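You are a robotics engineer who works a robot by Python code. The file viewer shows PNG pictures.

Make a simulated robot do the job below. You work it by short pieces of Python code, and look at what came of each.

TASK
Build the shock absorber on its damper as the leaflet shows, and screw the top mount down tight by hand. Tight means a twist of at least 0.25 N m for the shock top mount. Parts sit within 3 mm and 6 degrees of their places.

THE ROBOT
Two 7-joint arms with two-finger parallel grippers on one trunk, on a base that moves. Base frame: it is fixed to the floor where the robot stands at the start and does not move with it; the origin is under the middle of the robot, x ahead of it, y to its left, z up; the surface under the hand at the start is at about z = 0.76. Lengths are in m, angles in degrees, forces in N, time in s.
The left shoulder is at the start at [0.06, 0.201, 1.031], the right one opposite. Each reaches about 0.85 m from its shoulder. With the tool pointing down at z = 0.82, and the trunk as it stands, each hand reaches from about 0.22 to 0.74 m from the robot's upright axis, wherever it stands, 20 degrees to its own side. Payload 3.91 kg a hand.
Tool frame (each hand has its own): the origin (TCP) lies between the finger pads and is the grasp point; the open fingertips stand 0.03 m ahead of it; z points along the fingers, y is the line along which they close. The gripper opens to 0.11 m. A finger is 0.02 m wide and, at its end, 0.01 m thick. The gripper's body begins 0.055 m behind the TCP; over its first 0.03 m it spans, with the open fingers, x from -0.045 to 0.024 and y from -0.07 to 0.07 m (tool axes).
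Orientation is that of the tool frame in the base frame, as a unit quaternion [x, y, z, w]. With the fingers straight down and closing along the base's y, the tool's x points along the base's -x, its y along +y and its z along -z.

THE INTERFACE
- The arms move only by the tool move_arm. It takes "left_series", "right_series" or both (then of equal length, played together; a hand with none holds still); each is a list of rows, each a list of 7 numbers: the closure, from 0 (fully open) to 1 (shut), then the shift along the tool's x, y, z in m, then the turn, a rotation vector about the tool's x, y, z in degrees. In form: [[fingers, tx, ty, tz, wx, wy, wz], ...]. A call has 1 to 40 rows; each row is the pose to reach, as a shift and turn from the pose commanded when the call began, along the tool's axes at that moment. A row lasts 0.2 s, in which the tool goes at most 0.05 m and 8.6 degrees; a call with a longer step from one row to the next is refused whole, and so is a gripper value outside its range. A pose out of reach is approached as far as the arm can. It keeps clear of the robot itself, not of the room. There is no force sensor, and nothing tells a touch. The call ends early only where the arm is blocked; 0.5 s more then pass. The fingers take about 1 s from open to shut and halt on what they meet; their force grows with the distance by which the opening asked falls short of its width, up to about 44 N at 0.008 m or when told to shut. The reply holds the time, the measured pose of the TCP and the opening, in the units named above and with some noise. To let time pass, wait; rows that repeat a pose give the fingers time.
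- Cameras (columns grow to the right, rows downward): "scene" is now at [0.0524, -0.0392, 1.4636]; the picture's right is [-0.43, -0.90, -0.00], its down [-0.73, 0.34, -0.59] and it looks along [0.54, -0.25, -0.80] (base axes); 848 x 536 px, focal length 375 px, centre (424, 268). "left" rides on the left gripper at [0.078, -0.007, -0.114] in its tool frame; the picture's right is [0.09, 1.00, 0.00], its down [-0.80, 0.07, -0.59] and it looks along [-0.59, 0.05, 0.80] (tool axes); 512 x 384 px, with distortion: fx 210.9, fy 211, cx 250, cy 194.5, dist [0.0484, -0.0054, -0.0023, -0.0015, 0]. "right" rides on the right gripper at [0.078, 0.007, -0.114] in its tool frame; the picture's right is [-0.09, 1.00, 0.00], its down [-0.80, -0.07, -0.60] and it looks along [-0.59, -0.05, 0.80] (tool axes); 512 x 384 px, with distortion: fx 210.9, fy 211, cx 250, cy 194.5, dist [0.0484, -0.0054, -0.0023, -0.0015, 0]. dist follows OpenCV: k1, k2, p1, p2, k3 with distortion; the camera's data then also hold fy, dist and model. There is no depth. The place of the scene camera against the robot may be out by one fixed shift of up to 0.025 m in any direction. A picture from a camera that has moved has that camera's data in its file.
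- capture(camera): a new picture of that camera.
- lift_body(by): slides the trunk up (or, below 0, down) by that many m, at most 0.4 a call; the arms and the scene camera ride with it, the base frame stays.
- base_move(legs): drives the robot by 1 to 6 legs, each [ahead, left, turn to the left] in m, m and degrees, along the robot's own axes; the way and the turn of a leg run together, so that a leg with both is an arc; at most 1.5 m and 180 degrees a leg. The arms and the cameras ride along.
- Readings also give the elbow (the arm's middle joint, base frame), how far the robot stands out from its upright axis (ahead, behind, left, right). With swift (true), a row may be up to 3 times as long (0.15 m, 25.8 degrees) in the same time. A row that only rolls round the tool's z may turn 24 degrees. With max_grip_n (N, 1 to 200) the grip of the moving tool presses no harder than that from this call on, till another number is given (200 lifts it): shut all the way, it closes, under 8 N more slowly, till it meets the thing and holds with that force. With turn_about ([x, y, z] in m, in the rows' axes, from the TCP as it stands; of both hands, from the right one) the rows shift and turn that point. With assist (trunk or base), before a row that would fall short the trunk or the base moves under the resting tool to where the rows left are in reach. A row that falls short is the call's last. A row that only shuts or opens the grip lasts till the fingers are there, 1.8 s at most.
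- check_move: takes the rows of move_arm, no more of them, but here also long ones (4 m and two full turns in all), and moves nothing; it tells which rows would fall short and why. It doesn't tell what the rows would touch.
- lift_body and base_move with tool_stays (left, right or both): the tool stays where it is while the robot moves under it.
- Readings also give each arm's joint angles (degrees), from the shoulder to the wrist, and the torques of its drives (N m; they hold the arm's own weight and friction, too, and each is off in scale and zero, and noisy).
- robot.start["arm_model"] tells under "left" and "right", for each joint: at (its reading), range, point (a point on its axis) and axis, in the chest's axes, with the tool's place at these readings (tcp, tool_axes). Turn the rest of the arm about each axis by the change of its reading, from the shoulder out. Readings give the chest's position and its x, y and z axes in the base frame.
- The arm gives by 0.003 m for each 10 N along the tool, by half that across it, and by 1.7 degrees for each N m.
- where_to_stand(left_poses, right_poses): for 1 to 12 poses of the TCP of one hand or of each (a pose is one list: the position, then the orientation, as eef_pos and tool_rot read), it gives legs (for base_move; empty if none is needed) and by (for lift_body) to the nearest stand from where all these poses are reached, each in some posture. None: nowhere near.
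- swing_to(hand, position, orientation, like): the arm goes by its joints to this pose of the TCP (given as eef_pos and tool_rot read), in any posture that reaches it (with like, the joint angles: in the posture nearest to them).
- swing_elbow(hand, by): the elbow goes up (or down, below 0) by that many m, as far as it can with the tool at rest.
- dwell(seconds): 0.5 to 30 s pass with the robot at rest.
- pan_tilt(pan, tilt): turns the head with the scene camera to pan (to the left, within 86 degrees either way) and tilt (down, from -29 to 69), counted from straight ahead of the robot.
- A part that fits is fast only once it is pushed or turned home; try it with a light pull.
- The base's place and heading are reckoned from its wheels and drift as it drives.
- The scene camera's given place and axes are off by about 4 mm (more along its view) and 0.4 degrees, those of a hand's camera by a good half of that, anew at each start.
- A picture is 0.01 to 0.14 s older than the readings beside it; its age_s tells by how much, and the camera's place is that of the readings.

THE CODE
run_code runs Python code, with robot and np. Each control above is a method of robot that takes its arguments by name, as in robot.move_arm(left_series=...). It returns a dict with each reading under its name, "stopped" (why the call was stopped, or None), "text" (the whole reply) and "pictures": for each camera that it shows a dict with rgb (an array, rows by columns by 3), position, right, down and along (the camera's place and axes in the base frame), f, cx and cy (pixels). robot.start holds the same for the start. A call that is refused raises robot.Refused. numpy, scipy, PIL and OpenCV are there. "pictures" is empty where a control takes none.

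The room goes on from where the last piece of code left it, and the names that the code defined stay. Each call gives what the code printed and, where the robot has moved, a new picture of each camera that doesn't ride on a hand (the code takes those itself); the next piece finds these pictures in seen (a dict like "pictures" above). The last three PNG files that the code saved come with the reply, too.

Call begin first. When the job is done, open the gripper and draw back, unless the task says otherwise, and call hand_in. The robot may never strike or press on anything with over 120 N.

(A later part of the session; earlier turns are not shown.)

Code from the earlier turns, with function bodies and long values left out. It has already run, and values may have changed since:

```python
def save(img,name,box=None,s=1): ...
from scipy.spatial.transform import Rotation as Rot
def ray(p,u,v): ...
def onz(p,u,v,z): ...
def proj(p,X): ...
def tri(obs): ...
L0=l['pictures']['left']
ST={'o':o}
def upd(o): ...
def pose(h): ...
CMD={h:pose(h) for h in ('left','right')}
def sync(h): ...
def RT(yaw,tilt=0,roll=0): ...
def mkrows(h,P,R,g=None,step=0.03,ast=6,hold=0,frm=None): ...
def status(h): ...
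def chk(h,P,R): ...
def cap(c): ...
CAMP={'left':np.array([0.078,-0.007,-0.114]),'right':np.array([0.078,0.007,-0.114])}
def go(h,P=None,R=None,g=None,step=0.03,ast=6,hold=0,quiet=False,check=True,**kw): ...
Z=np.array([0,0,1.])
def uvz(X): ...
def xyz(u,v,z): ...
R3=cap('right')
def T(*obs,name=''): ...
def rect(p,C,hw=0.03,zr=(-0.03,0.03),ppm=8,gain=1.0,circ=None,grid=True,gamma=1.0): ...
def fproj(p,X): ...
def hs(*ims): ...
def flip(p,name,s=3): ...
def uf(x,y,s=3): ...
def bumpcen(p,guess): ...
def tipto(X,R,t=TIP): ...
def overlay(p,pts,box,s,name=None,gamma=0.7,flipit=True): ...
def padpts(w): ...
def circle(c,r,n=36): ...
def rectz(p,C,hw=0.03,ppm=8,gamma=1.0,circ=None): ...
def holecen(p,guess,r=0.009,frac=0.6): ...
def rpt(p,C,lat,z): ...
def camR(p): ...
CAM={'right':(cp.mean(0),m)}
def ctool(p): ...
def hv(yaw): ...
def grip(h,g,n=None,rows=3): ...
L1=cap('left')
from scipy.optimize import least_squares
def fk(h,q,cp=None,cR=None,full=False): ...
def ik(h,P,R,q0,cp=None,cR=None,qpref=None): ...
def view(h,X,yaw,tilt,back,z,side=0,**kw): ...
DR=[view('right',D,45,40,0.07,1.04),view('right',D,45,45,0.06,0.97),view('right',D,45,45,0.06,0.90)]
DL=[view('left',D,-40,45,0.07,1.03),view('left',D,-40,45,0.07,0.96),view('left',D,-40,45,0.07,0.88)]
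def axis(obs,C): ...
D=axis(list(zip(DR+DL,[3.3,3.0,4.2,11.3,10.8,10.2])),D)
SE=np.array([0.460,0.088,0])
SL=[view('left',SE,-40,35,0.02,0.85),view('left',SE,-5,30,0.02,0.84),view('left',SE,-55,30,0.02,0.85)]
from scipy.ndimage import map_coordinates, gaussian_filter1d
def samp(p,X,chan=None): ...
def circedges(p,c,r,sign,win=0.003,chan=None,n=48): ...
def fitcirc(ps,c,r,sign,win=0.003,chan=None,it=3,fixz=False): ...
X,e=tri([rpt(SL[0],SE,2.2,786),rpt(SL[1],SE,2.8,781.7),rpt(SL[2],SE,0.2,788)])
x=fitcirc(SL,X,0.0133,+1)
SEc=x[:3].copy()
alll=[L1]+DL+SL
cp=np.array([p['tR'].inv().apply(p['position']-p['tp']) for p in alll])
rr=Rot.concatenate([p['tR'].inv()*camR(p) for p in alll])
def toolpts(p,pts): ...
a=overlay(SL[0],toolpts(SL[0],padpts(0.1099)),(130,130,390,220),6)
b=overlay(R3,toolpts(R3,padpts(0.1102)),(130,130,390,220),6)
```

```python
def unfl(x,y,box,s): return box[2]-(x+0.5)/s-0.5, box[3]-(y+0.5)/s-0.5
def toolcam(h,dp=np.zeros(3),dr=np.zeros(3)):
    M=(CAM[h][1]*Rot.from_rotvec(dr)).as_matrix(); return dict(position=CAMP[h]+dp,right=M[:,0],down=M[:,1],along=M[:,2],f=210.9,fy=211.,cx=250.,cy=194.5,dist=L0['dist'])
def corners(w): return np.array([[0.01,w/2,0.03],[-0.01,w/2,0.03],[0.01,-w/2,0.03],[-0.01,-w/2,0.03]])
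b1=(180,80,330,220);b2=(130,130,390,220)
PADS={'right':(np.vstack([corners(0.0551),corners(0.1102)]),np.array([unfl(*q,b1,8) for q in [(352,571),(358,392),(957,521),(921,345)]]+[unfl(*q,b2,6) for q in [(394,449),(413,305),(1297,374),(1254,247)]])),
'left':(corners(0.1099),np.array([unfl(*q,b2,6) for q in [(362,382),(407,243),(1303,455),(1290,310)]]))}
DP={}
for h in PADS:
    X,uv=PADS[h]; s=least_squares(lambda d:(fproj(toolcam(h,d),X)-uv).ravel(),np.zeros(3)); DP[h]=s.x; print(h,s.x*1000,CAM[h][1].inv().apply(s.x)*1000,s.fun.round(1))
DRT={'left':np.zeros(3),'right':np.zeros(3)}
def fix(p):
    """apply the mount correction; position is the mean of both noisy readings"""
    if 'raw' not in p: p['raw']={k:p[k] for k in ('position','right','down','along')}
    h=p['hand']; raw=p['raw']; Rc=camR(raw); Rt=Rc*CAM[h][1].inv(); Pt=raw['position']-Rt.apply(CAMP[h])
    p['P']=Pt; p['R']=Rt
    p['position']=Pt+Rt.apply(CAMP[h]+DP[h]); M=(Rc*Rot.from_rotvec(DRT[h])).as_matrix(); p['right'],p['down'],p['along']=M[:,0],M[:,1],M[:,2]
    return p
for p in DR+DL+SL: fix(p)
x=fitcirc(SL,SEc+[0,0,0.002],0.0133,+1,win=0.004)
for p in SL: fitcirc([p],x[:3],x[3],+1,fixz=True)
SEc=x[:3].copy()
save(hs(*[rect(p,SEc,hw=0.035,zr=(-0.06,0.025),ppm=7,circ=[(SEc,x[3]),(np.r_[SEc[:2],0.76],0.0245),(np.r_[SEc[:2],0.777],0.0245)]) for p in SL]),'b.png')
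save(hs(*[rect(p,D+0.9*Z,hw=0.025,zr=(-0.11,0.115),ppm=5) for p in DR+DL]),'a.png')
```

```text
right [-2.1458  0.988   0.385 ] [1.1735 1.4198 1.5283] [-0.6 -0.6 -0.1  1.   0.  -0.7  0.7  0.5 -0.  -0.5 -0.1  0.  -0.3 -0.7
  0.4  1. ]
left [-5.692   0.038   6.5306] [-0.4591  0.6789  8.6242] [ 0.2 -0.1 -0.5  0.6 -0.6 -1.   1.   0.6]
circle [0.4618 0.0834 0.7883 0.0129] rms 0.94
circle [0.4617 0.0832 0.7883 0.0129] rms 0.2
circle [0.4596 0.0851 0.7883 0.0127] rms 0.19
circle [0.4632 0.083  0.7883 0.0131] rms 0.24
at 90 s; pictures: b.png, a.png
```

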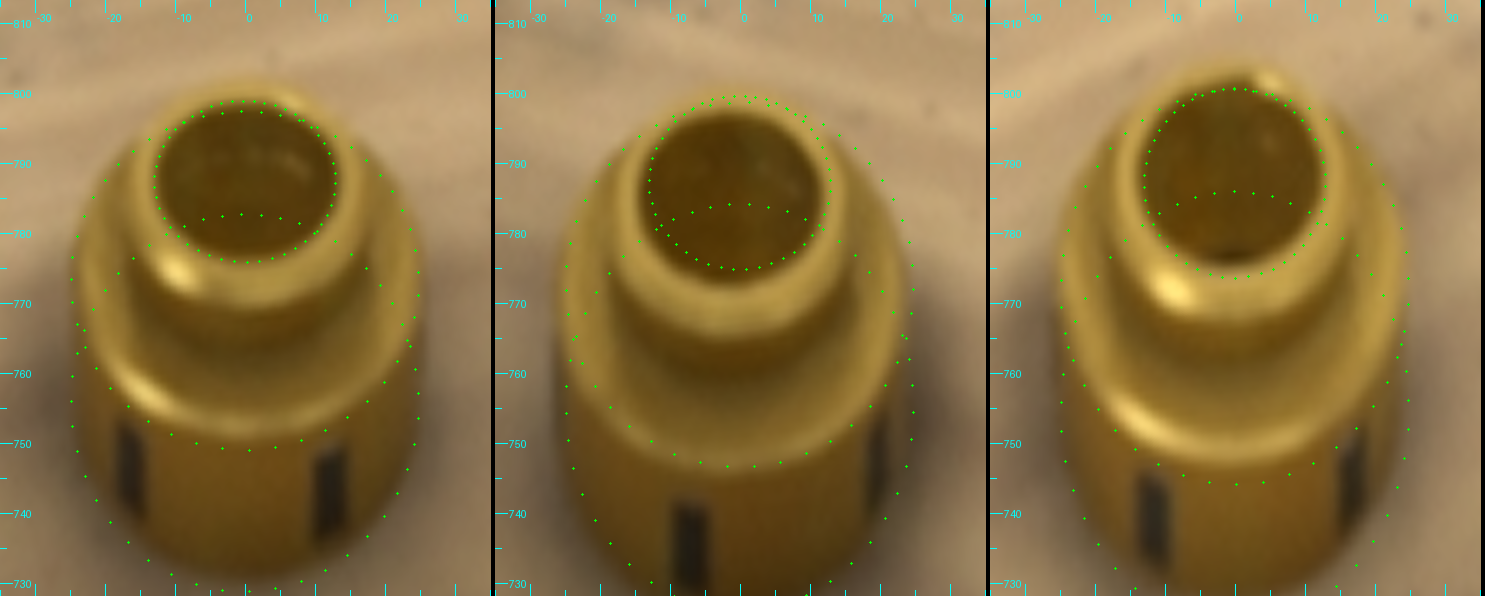

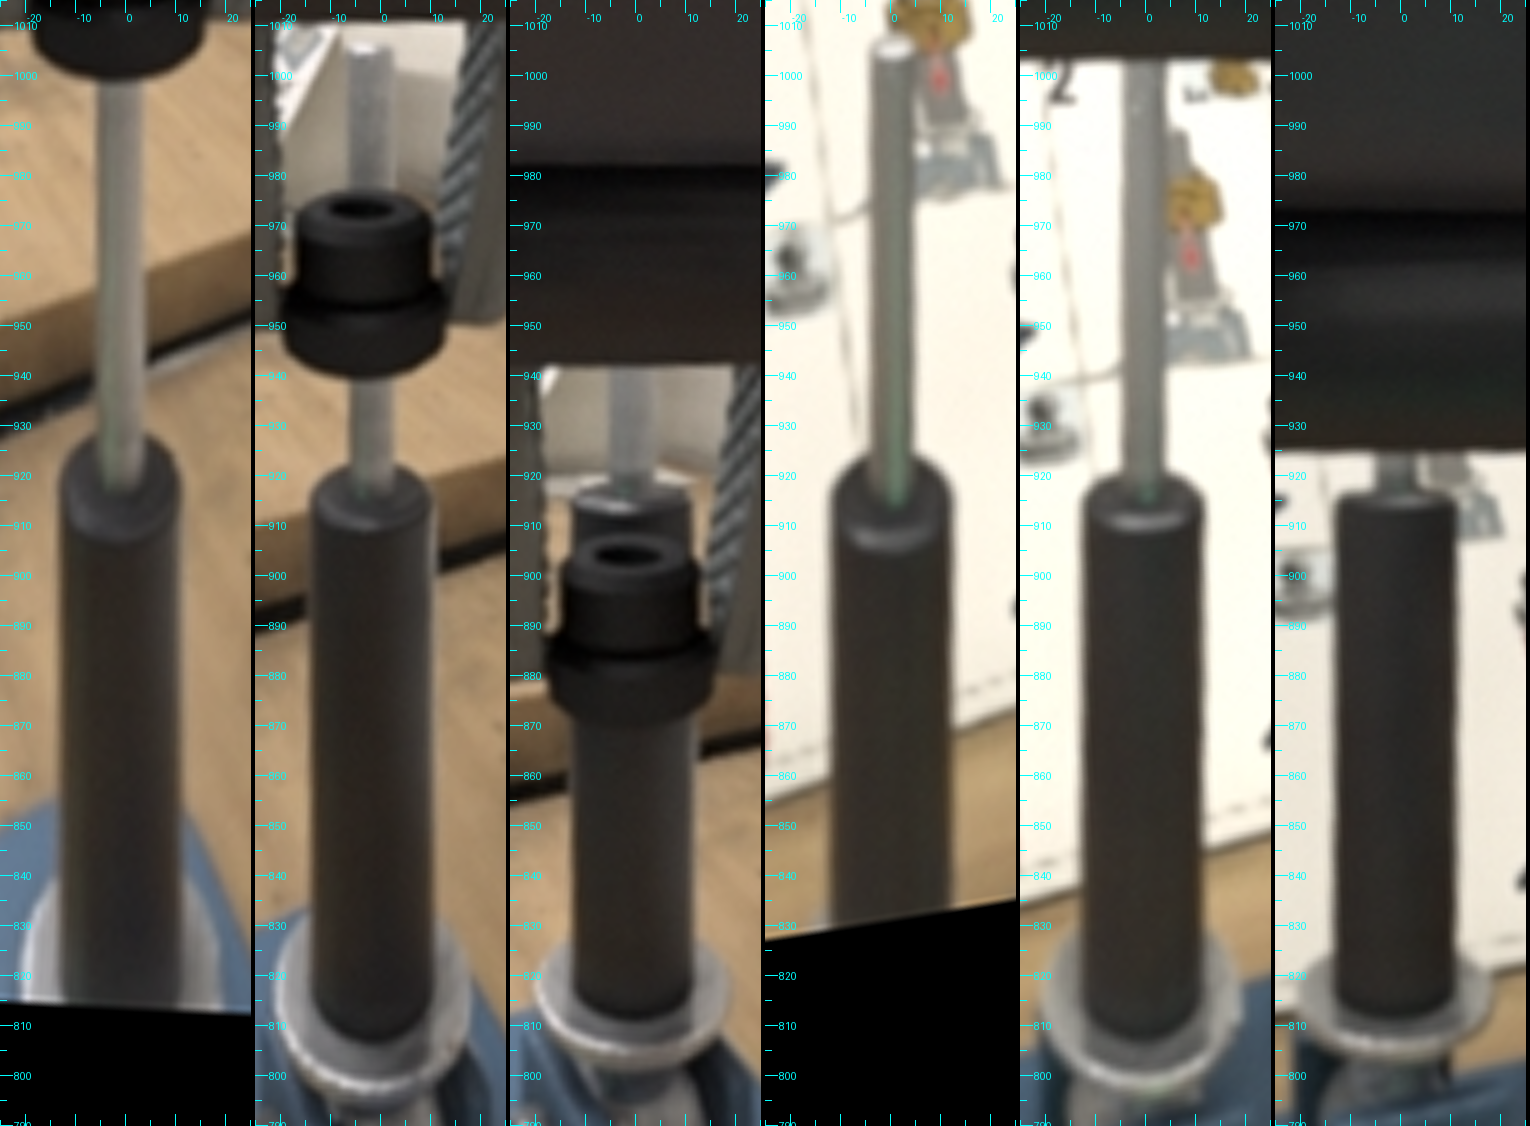

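```python
D=axis(list(zip(DR+DL,[-1.4,-1.8,-0.5,0.2,-0.6,-1.1])),D); print(D)
def cylhit(obs,C,r):
    o,d=ray(*obs); oc=(o-C)[:2]; a=d[:2]@d[:2]; b=2*oc@d[:2]; c=oc@oc-r*r; t=(-b-np.sqrt(b*b-4*a*c))/2/a; X=o+t*d; return np.degrees(np.arctan2(*(X-C)[1::-1]))%360,X[2]
print(cylhit(rpt(SL[0],SEc,-16.5,745),SEc,0.024),cylhit(rpt(SL[0],SEc,11.5,742),SEc,0.024),cylhit(rpt(SL[2],SEc,-11.5,739),SEc,0.024))
_cap=cap
def cap(c):
    p=dict(robot.capture(camera=c)['pictures'][c])
    if c!='scene':
        p['tp'],p['tR']=pose(c); p['hand']=c; p['cmd']=CMD[c]; p['q']=ST['o'][c+'_joint angles']; fix(p)
    return p
def toolpts(p,pts): return p['P']+p['R'].apply(pts)
SE=np.r_[SEc[:2],0.76]
Rs=RT(-25,45)
go('left',tipto(SE+[0,0,0.045],Rs),Rs,g=0.3,hold=1)
G1=cap('left'); x=fitcirc([G1],SEc,0.0129,+1,fixz=True)
overlay(G1,np.vstack([toolpts(G1,padpts(ST['o']['left_gripper_width'])),circle(SEc,0.0129),circle(SE,0.024)]),(160,60,350,220),6,'a.png')
```

```text
res [ 0.1676  0.5652 -0.7332 -0.6993  0.0976  0.5998]
[ 0.542  -0.0653  0.    ]
(np.float64(104.29745390375507), np.float64(0.7674016866096632)) (np.float64(165.59775933995653), np.float64(0.7680008716006385)) (np.float64(103.12423430719073), np.float64(0.7692331646691135))
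left t 92.0 p [0.4494 0.0906 0.8338] err mm [0.4 1.2 0.5] rot err [ 0.17  0.14 -0.09] w 0.0772 q [29.9, -13.0, 32.7, 136.7, -43.6, 12.9, 33.2] tq [-0.79, -3.57, 0.86, -5.38, -0.12, -0.59, 0.0] chest z 0.8308
circle [0.4608 0.0845 0.7883 0.0124] rms 0.41
at 92 s; pictures: scene, a.png
```

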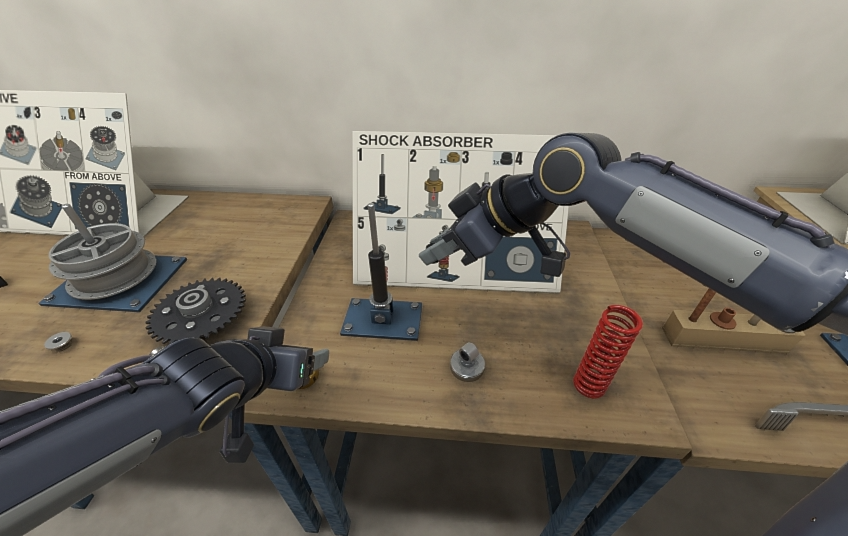

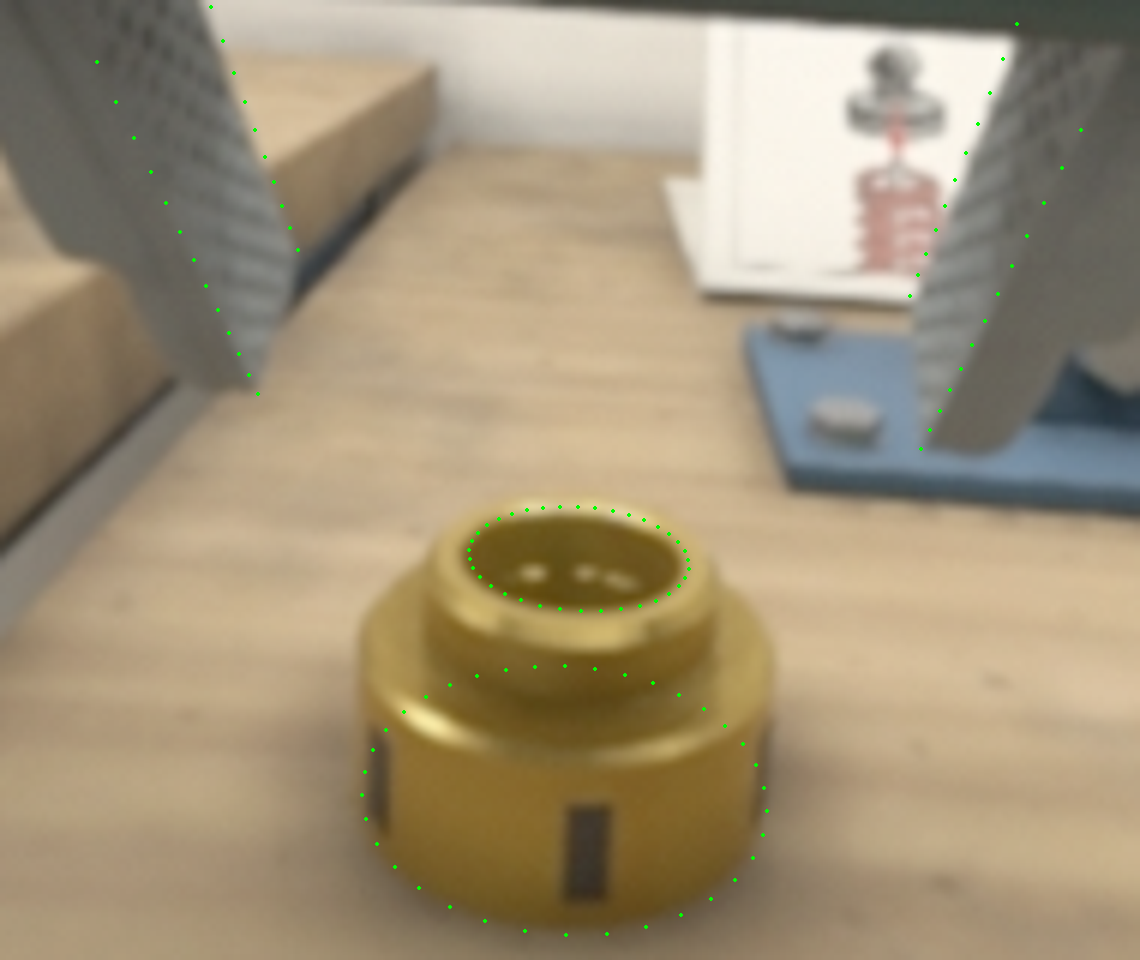

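```python
o=upd(robot.lift_body(by=-0.07,tool_stays='both')); print(o['stopped']); status('left'); status('right')
sync('left'); sync('right')
SE=np.array([0.4613,0.084,0.76])
Rs=RT(-12,45)
go('left',tipto(SE+[0,0,0.045],Rs),Rs)
go('left',tipto(SE+[0,0,0.004],Rs),Rs,step=0.01,hold=2)
G2=cap('left')
overlay(G2,np.vstack([toolpts(G2,padpts(ST['o']['left_gripper_width'])),circle(SE+[0,0,0.0283],0.0129),circle(SE,0.024)]),(160,100,350,220),6,'a.png')
```

```text
None
left t 93.7 p [0.4495 0.0904 0.8343] err mm [0.5 1.  1. ] rot err [ 0.17  0.14 -0.09] w 0.0772 q [14.8, -18.6, 22.7, 127.4, -25.9, 28.7, 16.8] tq [0.25, -2.39, 1.35, -5.79, -0.32, -0.89, 0.08] chest z 0.7629
right t 93.7 p [ 0.4594 -0.1488  0.9746] err mm [-2.4 -1.6 -3.7] rot err [-0.17 -0.1  -0.28] w 0.0244 q [13.8, 31.7, 68.9, 72.2, -27.6, 67.2, -21.4] tq [-3.26, -11.1, 3.89, -4.68, 0.26, -0.81, 0.06] chest z 0.7629
left t 94.8 p [0.4478 0.0867 0.832 ] err mm [ 0.3 -0.2 -1.3] rot err [ 0.18 -0.06  0.15] w 0.0772 q [30.8, -19.6, 43.2, 127.6, -38.6, 32.2, 44.5] tq [-0.56, -2.42, 0.45, -6.33, -0.37, -0.57, -0.02] chest z 0.7628
left t 96.3 p [0.4484 0.0846 0.7911] err mm [ 0.9 -2.3 -1.2] rot err [ 0.08 -0.04  0.11] w 0.0772 q [41.3, -17.5, 51.7, 133.4, -49.5, 24.0, 56.3] tq [-0.42, -2.73, 0.45, -5.68, -0.38, -0.45, -0.01] chest z 0.7628
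at 96 s; pictures: scene, a.png
```

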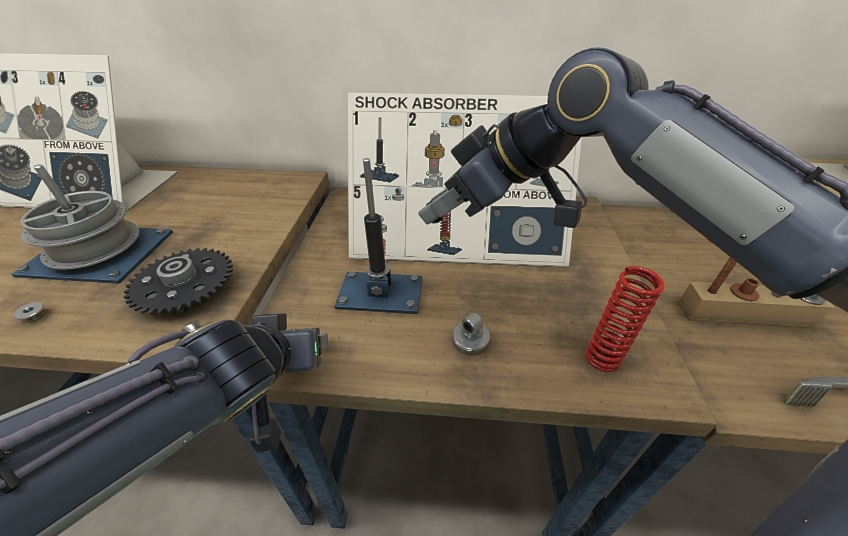

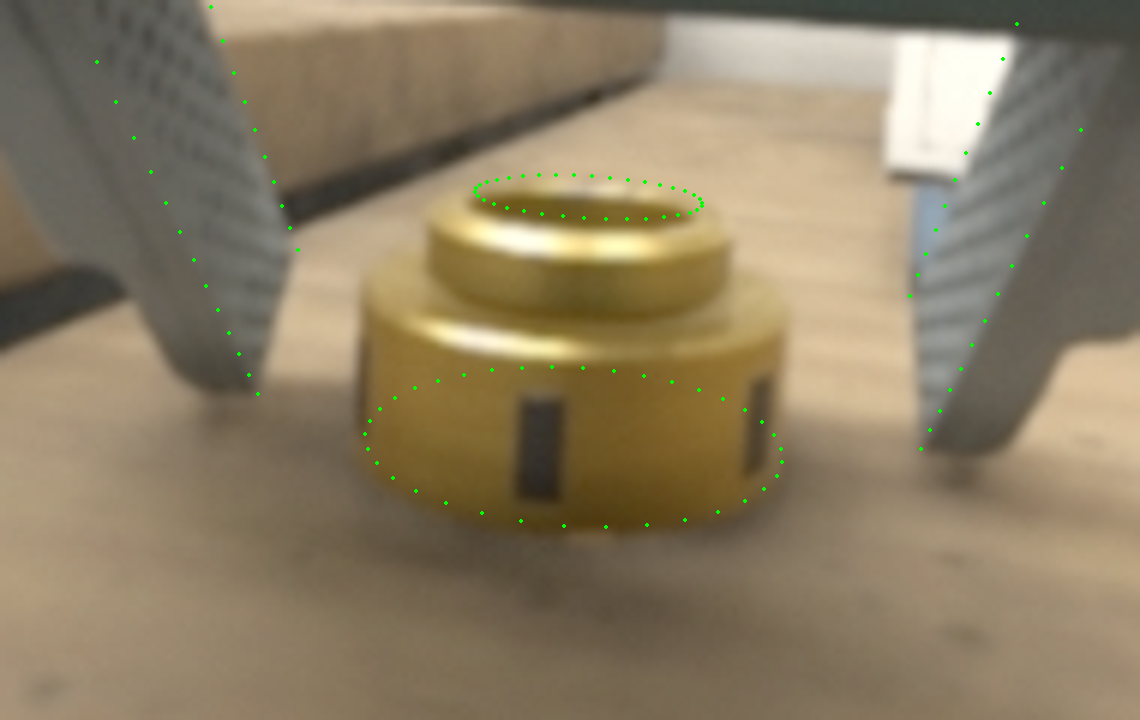

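```python
f,lft=hv(-12)
go('left',CMD['left'][0]+0.002*lft,hold=1)
grip('left',1,30)
G3=cap('left')
go('left',CMD['left'][0]+[0,0,0.05],step=0.012)
G4=cap('left')
save(hs(overlay(G3,[],(190,110,320,220),5),overlay(G4,[],(190,110,320,220),5)),'a.png')
go('left',tipto([SE[0],SE[1],1.035],RT(-35,45)),RT(-35,45))
Rs=RT(-48.7,45)
view('right',D,42,45,0.10,1.035)
go('left',tipto(D+[0,0,1.025],Rs),Rs,hold=2)
def pair(z,hw=0.04,zr=(-0.045,0.045),ppm=8,name='b.png',gamma=0.8):
    a=cap('left');b=cap('right')
    save(hs(rect(a,D+z*Z,hw=hw,zr=zr,ppm=ppm,gamma=gamma),rect(b,D+z*Z,hw=hw,zr=zr,ppm=ppm,gamma=gamma)),name); return a,b
A,B=pair(1.015)
```

```text
left t 96.9 p [0.4471 0.0865 0.791 ] err mm [-0.8 -2.4 -1.3] rot err [ 0.13  0.06 -0.  ] w 0.0772 q [40.8, -17.6, 50.8, 133.4, -49.1, 24.0, 55.5] tq [-0.55, -3.54, 0.44, -5.61, -0.33, -0.53, 0.0] chest z 0.7628
left t 99.1 p [0.4468 0.0868 0.791 ] err mm [-1.1 -2.1 -1.3] rot err [ 0.1 -0.2 -0. ] w 0.0492 q [40.8, -17.8, 50.7, 133.6, -49.2, 23.7, 55.5] tq [-0.52, -2.41, 0.45, -4.62, -0.11, -0.34, -0.02] chest z 0.7629
left t 100.6 p [0.4478 0.0877 0.8409] err mm [-0.1 -1.2 -1.4] rot err [ 0.08 -0.04  0.11] w 0.0492 q [28.9, -20.0, 41.4, 126.4, -37.0, 33.7, 42.3] tq [-0.66, -3.44, 0.57, -6.31, -0.39, -0.82, -0.02] chest z 0.7628
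left t 102.6 p [0.4505 0.0891 1.0628] err mm [ 0.8 -3.  -0.5] rot err [-0.28 -0.3   0.15] w 0.0492 q [5.4, -14.8, 23.0, 83.0, -13.6, 70.3, -1.7] tq [-0.27, -2.94, 1.39, -6.18, -0.04, -0.94, -0.01] chest z 0.7628
right t 103.7 p [ 0.4559 -0.1414  1.0644] err mm [-1.2  0.3  1.1] rot err [-0.01  0.23  0.42] w 0.0244 q [-1.1, 31.6, 64.2, 52.7, -30.4, 81.7, -17.6] tq [-3.07, -11.6, 3.03, -4.34, 0.31, -0.73, 0.05] chest z 0.7628
left t 105.6 p [ 0.5351 -0.0545  1.0527] err mm [ 2.5  0.2 -0.6] rot err [-0.46 -0.17  0.5 ] w 0.0492 q [-2.5, 13.3, 32.0, 64.7, -25.7, 68.2, 0.2] tq [-3.29, -9.42, 2.47, -5.94, -0.16, -0.9, 0.07] chest z 0.762
at 106 s; pictures: scene, a.png, b.png
```

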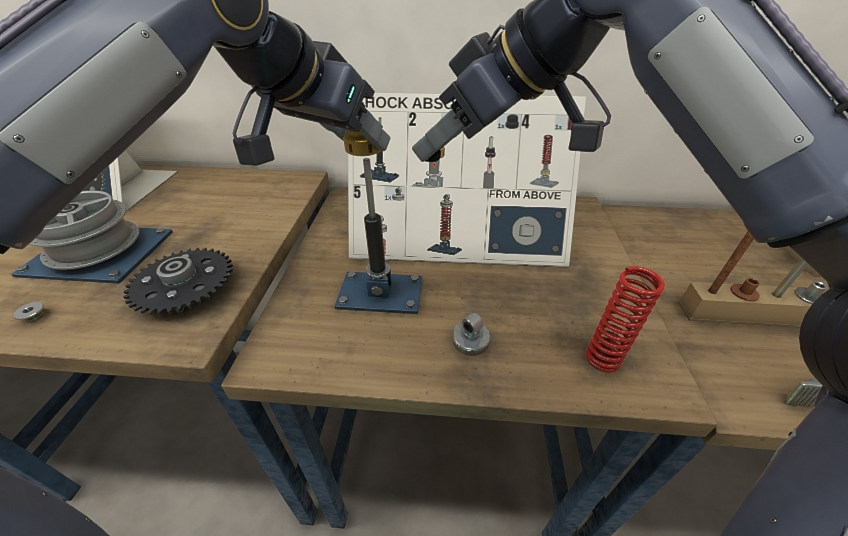

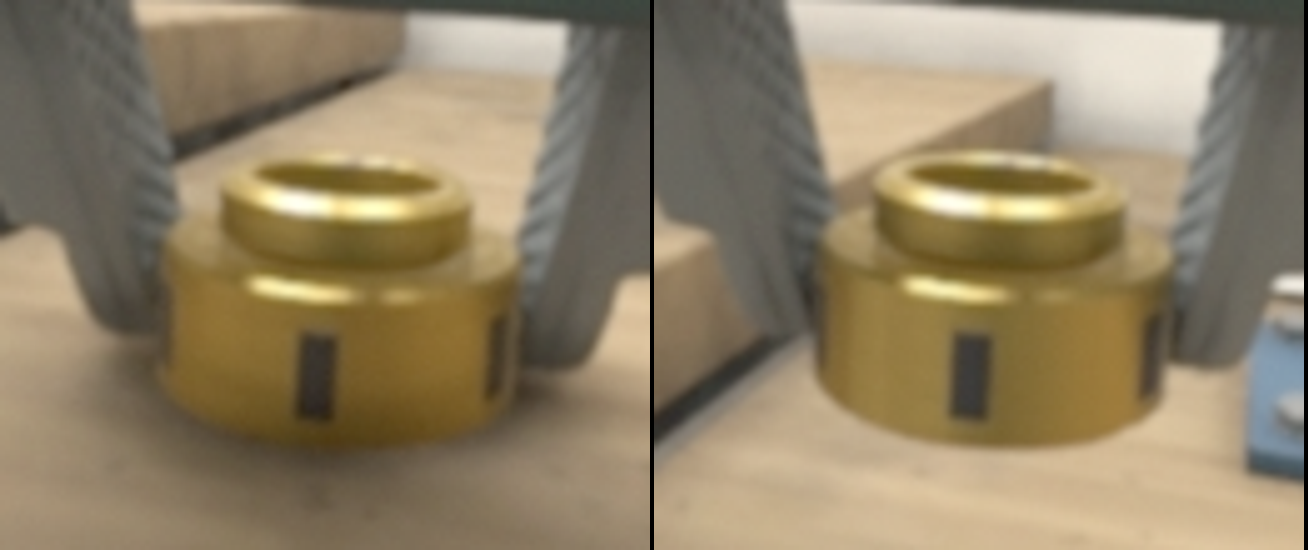

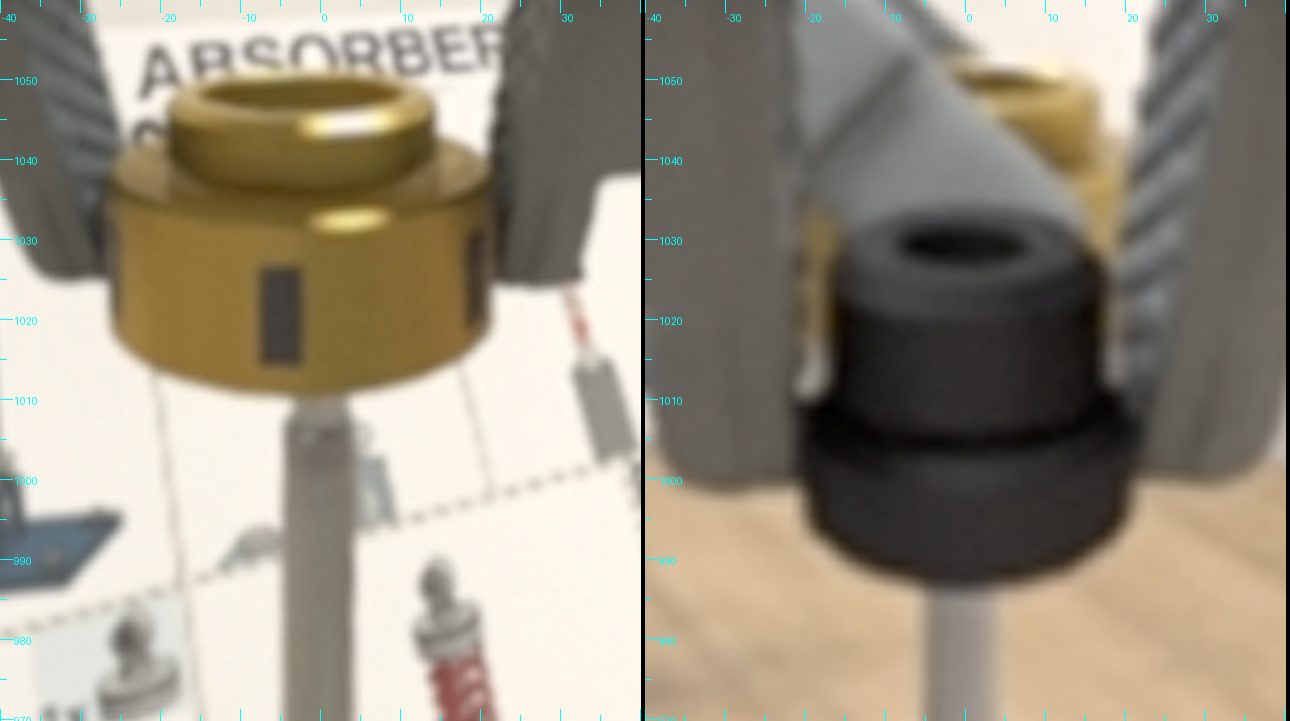

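```python
fs,ls=hv(-48.7)
PS=tipto(D,Rs)-0.002*ls
view('right',D,42,45,0.08,0.975)
go('left',PS+[0,0,0.937],Rs,step=0.015,hold=3)
A,B=pair(0.925)
```

```text
right t 106.7 p [ 0.471  -0.1276  1.0033] err mm [-1.   0.7  0. ] rot err [-0.04 -0.01  0.35] w 0.0244 q [4.7, 32.5, 65.1, 65.3, -30.4, 70.6, -16.4] tq [-3.68, -11.98, 3.35, -5.24, 0.26, -0.65, 0.07] chest z 0.7607
left t 108.8 p [ 0.5313 -0.0582  0.9636] err mm [ 0.2 -2.2 -1.7] rot err [-0.38 -0.02 -0.14] w 0.0492 q [2.9, 9.3, 29.8, 84.2, -22.2, 51.4, -0.3] tq [-2.67, -9.36, 2.75, -6.62, -0.09, -0.96, 0.02] chest z 0.7607
at 109 s; pictures: scene, b.png
```

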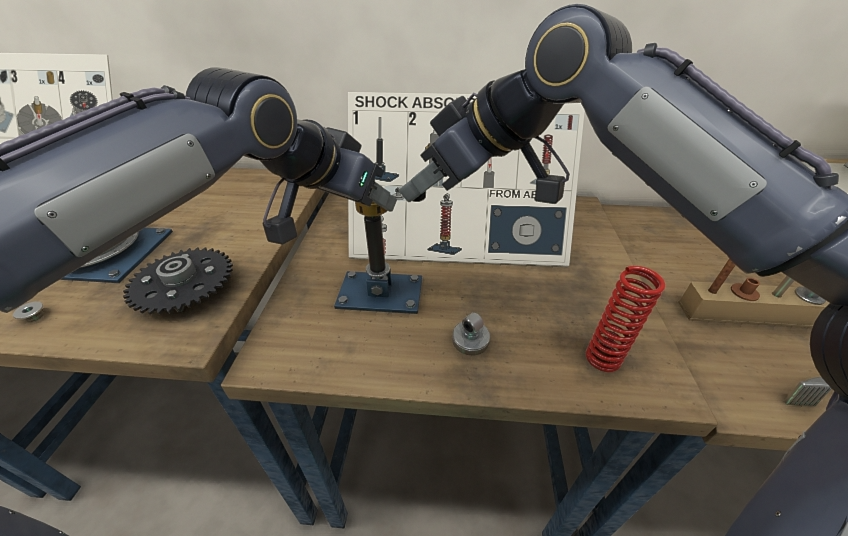

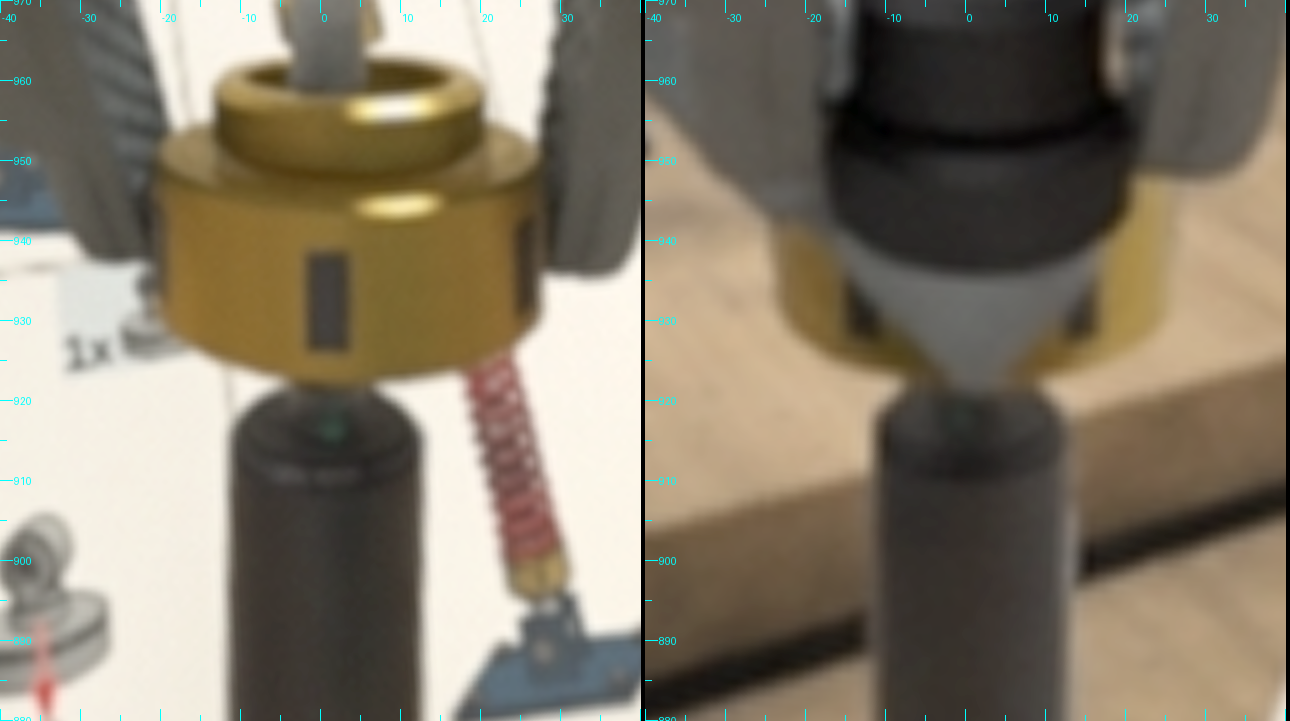

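```python
def lat_edges(p,z,r,c=0.0,win=4.0,dz=2.0,C=None):
    """left/right silhouette edges (mm) of a vertical cylinder of radius r mm at height z (m)"""
    C=(D if C is None else C).copy(); C[2]=z; d=C-p['position']; d[2]=0; d/=np.linalg.norm(d); rt=np.array([d[1],-d[0],0])
    s=np.arange(c-r-win-3,c+r+win+3,0.1); zz=np.linspace(-dz,dz,9)
    X=C+s[None,:,None]*rt/1000+zz[:,None,None]*Z/1000
    g=np.sqrt(sum(gaussian_filter1d(samp(p,X,ch).mean(0),4,order=1)**2 for ch in np.eye(3)))
    out=[]
    for e in (c-r,c+r):
        m=np.abs(s-e)<win; out.append(s[m][g[m].argmax()])
    return round((out[0]+out[1])/2,2),round(out[1]-out[0],1)
def rtv(p):
    d=D-p['position']; d[2]=0; d/=np.linalg.norm(d); return np.array([d[1],-d[0],0])
def corr(A,ea,B,eb):
    M=np.array([rtv(A)[:2],rtv(B)[:2]]); return np.r_[-np.linalg.solve(M,[ea,eb])/1000,0]
for p in (A,B): print(lat_edges(p,0.932,24,2),lat_edges(p,0.905,12))
PS=PS+corr(A,2.9,B,0)
go('left',PS+[0,0,0.927],Rs,step=0.004,hold=3)
A,B=pair(0.92)
for p in (A,B): print(lat_edges(p,0.924,24,0),lat_edges(p,0.900,12))
```

```text
(np.float64(2.55), np.float64(50.1)) (np.float64(0.7), np.float64(24.2))
(np.float64(0.95), np.float64(48.5)) (np.float64(0.5), np.float64(23.4))
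left t 110.0 p [ 0.5326 -0.0557  0.9571] err mm [-0.8 -1.5  1.8] rot err [-0.38 -0.02 -0.14] w 0.0492 q [3.6, 9.2, 29.5, 85.7, -21.9, 49.8, -0.9] tq [-2.69, -9.32, 2.64, -6.52, -0.07, -0.97, 0.02] chest z 0.7607
(np.float64(-1.05), np.float64(47.9)) (np.float64(-1.0), np.float64(24.4))
(np.float64(1.15), np.float64(47.7)) (np.float64(1.6), np.float64(25.0))
at 110 s; pictures: scene, b.png
```

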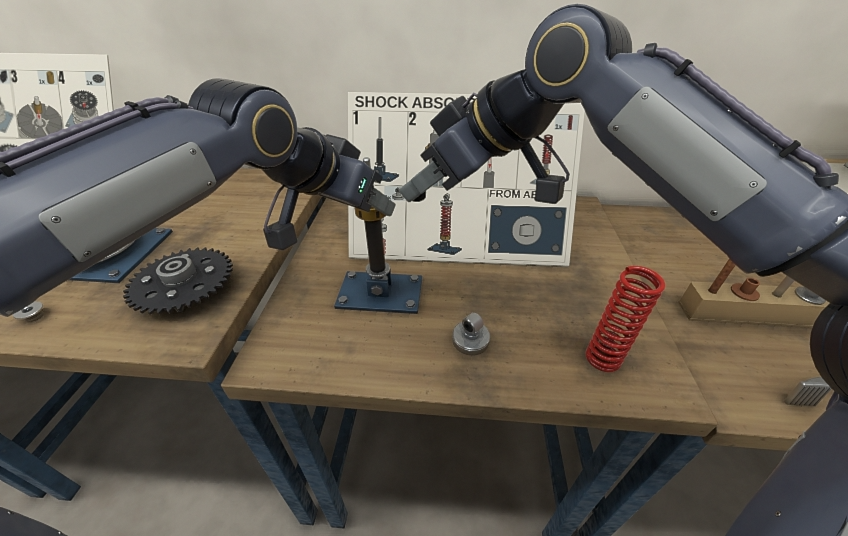

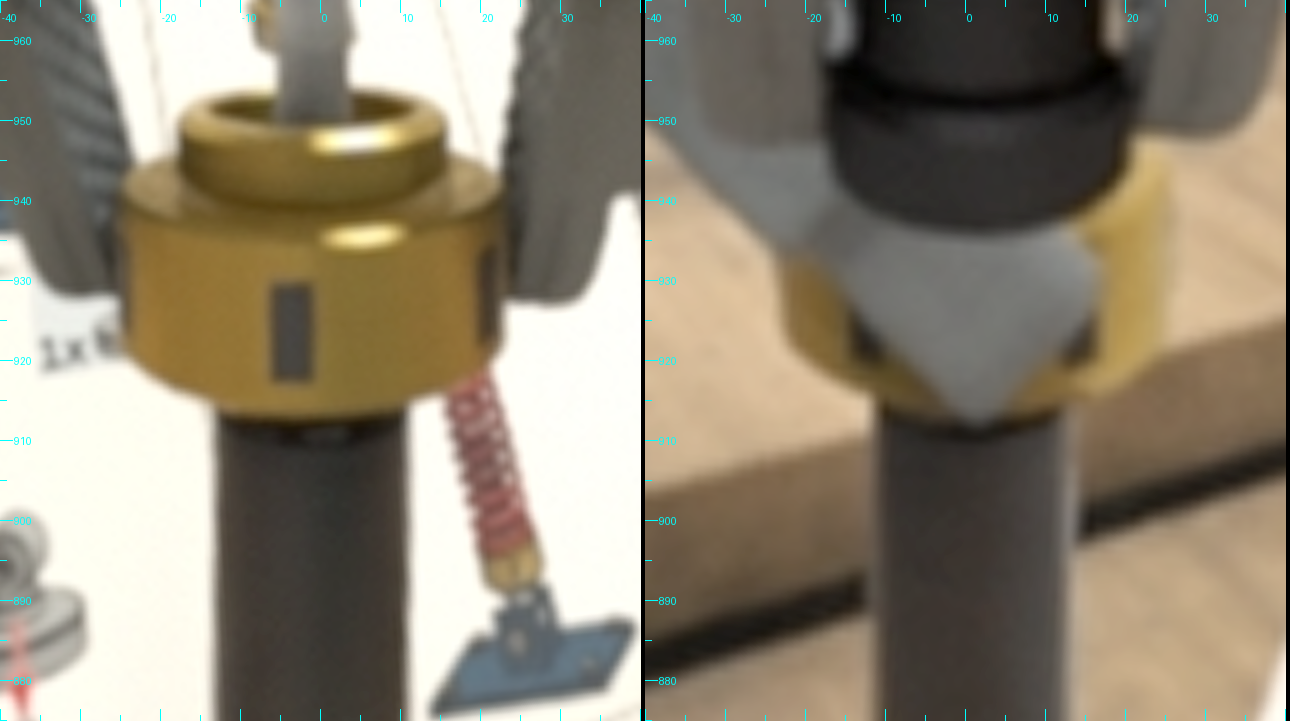

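```python
def wrench(h,tq0):
    o=ST['o']; P,Rt,pts,ax=fk(h,o[h+'_joint angles'],full=True); J=np.cross(ax,P-pts)
    dt=np.array(o[h+'_joint torques'])-tq0; w=np.array([1,1,1,1,3,3,3.])
    return -np.linalg.lstsq(J*w[:,None],dt*w,rcond=None)[0]
def tq(h): return np.array(ST['o'][h+'_joint torques'])
def descend(h,P0,zs,R=None,step=0.004,lim=0.005,flim=15):
    t0=tq(h)
    for z in zs:
        go(h,P0+z*Z,R,step=step,hold=1,quiet=True,check=False); e=(pose(h)[0]-CMD[h][0]); F=wrench(h,t0)
        print(round(z,4),'err mm',np.round(e*1000,1),'F',np.round(F,1),'w',ST['o'][h+'_gripper_width'],tq(h))
        if e[2]>lim or np.linalg.norm(F)>flim: print('halt'); return z
    return z
descend('left',PS,[0.921,0.915,0.909,0.902,0.895])
A,B=pair(0.90)
```

```text
0.921 err mm [-0.6  0.8  1.5] F [-1.2  0.6  0.6] w 0.0492 [-2.25 -8.82  2.43 -6.57 -0.1  -1.06 -0.02]
0.915 err mm [-0.2 -0.1 -0.3] F [ 0.  -0.7 -0.5] w 0.0492 [-2.42 -9.92  2.52 -6.26 -0.14 -1.06  0.05]
0.909 err mm [0.1 0.6 0.7] F [-1.5 -1.8 -0.1] w 0.0492 [-1.57 -9.88  1.77 -6.35 -0.47 -1.04  0.05]
0.902 err mm [ 0.  -0.5 -1. ] F [-1.7 -2.3 -0. ] w 0.0492 [-1.15 -9.88  1.46 -6.49 -0.45 -1.   -0.03]
0.895 err mm [ 0.  -0.7  0. ] F [-3.  -1.8  0.5] w 0.0492 [-0.82 -9.44  1.17 -6.66 -0.5  -1.07 -0.03]
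at 114 s; pictures: scene, b.png
```

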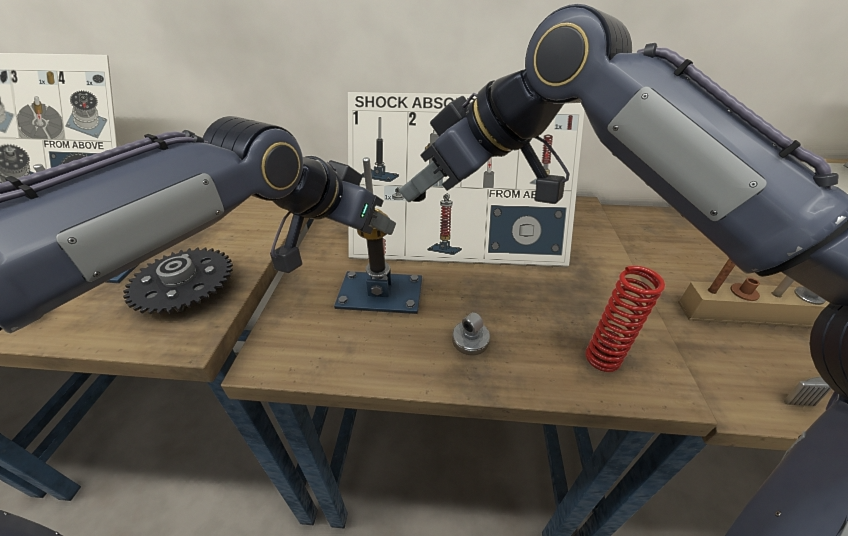

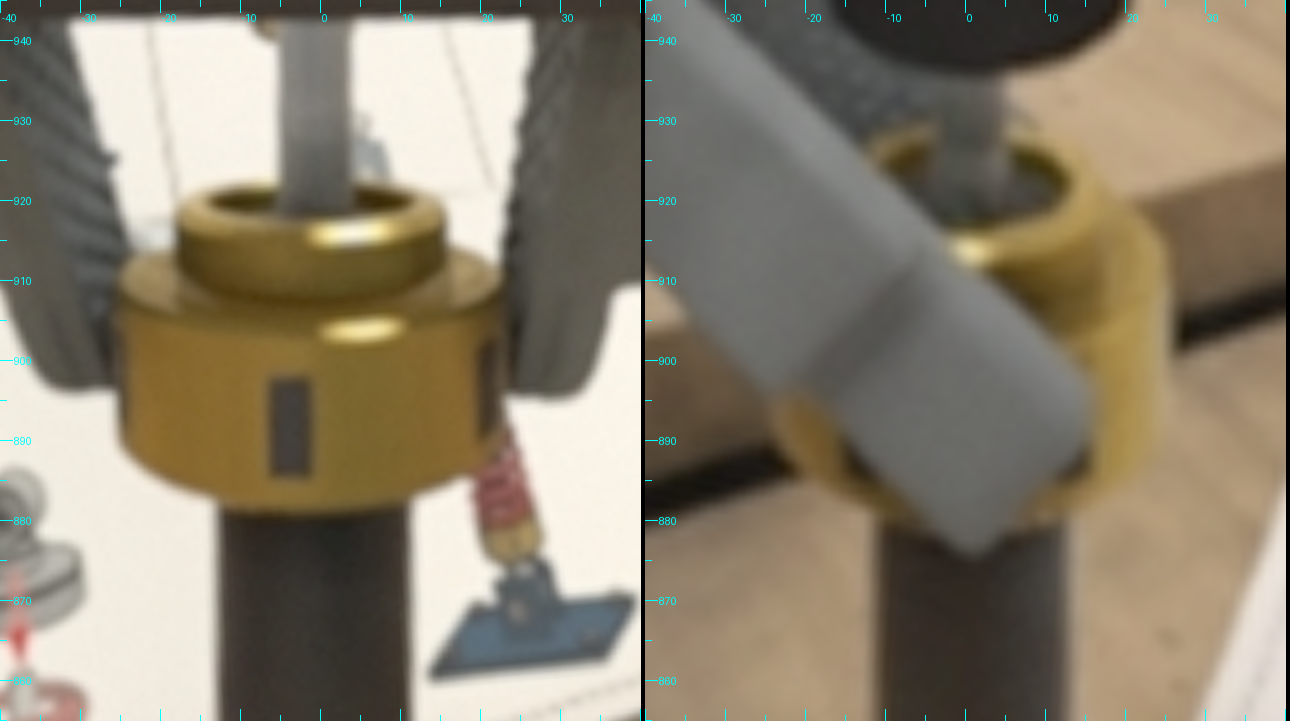

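```python
PS=PS+np.array([-0.0005,-0.0005,0])
descend('left',PS,[0.88,0.865,0.85,0.838])
view('right',D,42,45,0.08,0.90)
descend('left',PS,[0.832,0.828,0.825,0.822,0.820,0.818],flim=8,lim=0.004)
A,B=pair(0.825)
```

```text
0.88 err mm [0.5 0.7 0.3] F [ 4.7 -1.3 -0.3] w 0.0492 [-1.99 -9.98  2.05 -5.64 -0.26 -0.5   0.08]
0.865 err mm [ 0.3 -1.3  0.6] F [ 3.3  2.3 -0.7] w 0.0492 [-3.16 -9.2   2.75 -6.57 -0.07 -1.    0.06]
0.85 err mm [-0.2  0.5 -0.5] F [ 3.3  2.4 -0.1] w 0.0492 [-3.02 -9.16  2.59 -5.88 -0.09 -1.02  0.07]
0.838 err mm [ 0.6 -1.1  0.6] F [ 1.3  5.3 -0.2] w 0.0492 [-3.66 -8.53  2.99 -6.71 -0.07 -1.47  0.07]
right t 120.6 p [ 0.4718 -0.1271  0.93  ] err mm [-0.2  1.2  1.7] rot err [-0.14 -0.05  0.31] w 0.0244 q [12.7, 32.9, 65.6, 79.7, -30.6, 58.0, -16.7] tq [-4.32, -11.35, 4.12, -5.32, 0.23, -0.64, 0.13] chest z 0.761
0.832 err mm [ 0.8 -1.1  0.5] F [ 0.1 -0.1  1.8] w 0.0492 [-3.09 -8.21  3.   -5.95 -0.05 -1.52  0.06]
0.828 err mm [-0.4 -0.9 -0.2] F [ 2.9 -1.8  0.5] w 0.0492 [-3.65 -8.92  3.39 -6.01  0.05 -1.19  0.09]
0.825 err mm [-0.4 -0.7 -0.5] F [ 3.2 -3.7 -0.2] w 0.0492 [-2.99 -9.58  3.01 -5.93 -0.07 -1.09  0.09]
0.822 err mm [ 0.2 -1.8  0.5] F [ 3.  -2.7 -0.2] w 0.0492 [-3.59 -9.51  2.94 -5.85 -0.02 -1.26  0.07]
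0.82 err mm [-0.2 -1.9  1.5] F [ 4.1 -4.7  1.3] w 0.0492 [-2.8  -9.1   2.38 -5.03 -0.04 -0.68  0.06]
0.818 err mm [-0.2 -1.9  3.5] F [ 3.7 -1.9  6.3] w 0.0492 [-2.79 -6.52  2.36 -3.17  0.16 -0.31  0.13]
at 124 s; pictures: scene, b.png
```

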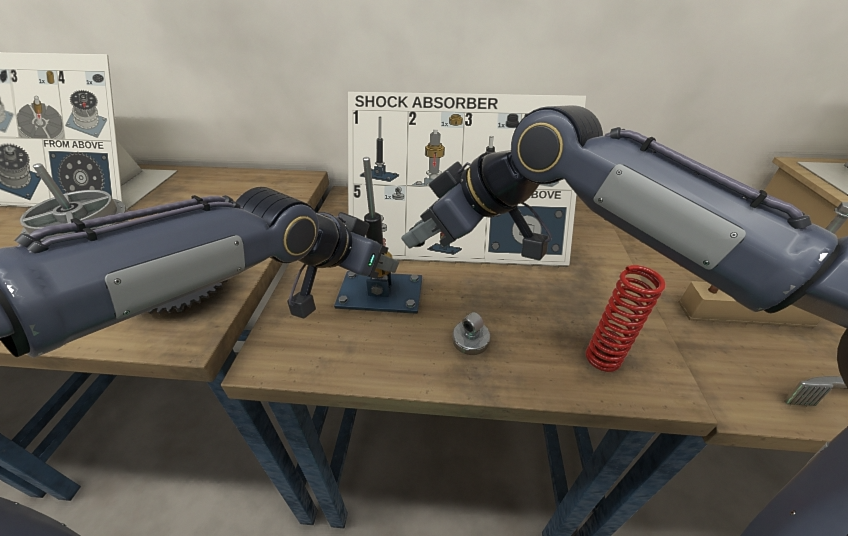

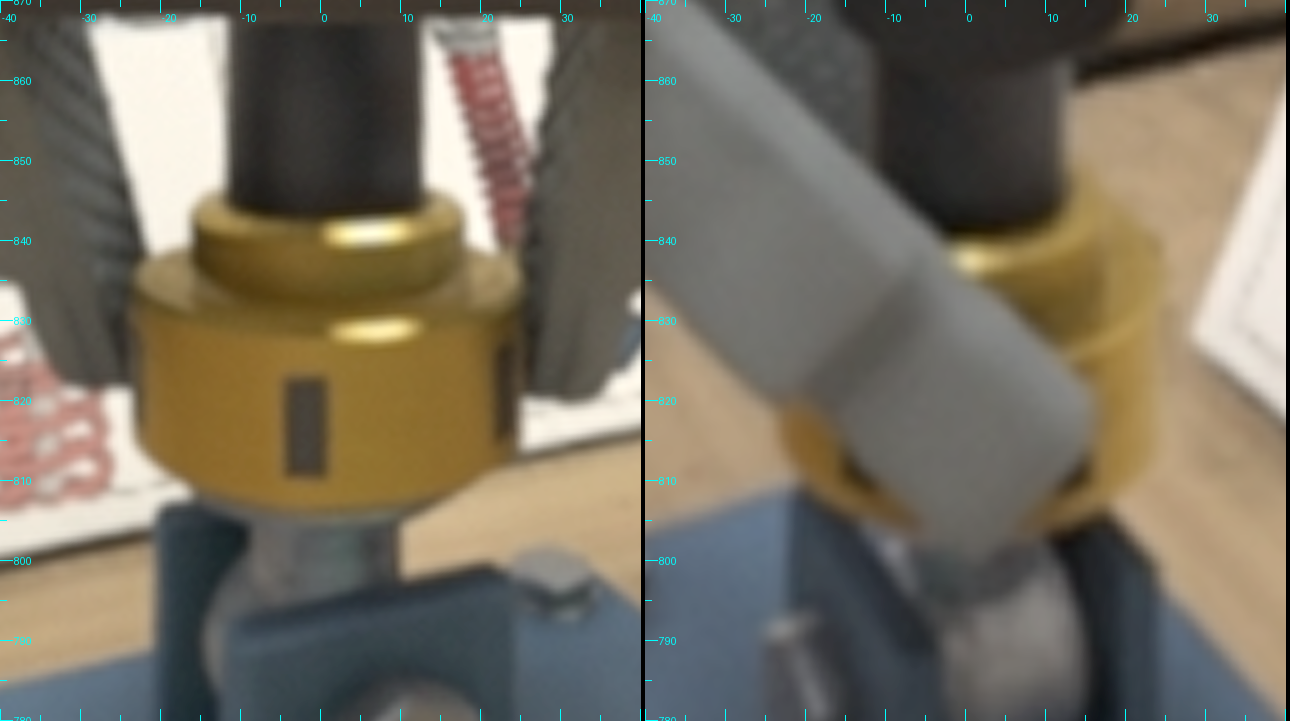

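```python
descend('left',PS,[0.816,0.8205],flim=25,lim=0.008)
grip('left',0.25)
go('left',CMD['left'][0]-0.06*fs+[0,0,0.015],step=0.015,hold=2)
A,B=pair(0.825)
```

```text
0.816 err mm [-0.3 -1.8  5.5] F [ 2.9 -3.5  3.1] w 0.0492 [-1.63 -5.66  1.59 -1.19  0.18  0.83  0.12]
0.8205 err mm [-0.2 -1.9  1. ] F [ 0.  -2.6 -3.4] w 0.0492 [-2.19 -8.2   2.38 -4.85  0.   -0.43  0.04]
left t 126.7 p [ 0.5329 -0.0548  0.8482] err mm [ 0.  -0.1 -0.6] rot err [-0.19 -0.11 -0.06] w 0.0823 q [6.0, 10.9, 25.4, 102.5, -25.2, 30.5, 1.1] tq [-2.59, -9.71, 2.57, -5.9, -0.11, -0.84, 0.03] chest z 0.761
left t 128.2 p [ 0.4946 -0.0107  0.8618] err mm [ 1.3 -1.1 -2. ] rot err [-0.28 -0.06 -0.1 ] w 0.0823 q [11.3, -0.7, 25.9, 109.9, -11.3, 31.9, -11.4] tq [-1.92, -6.57, 2.07, -6.31, -0.09, -0.73, 0.08] chest z 0.761
at 128 s; pictures: scene, b.png
```

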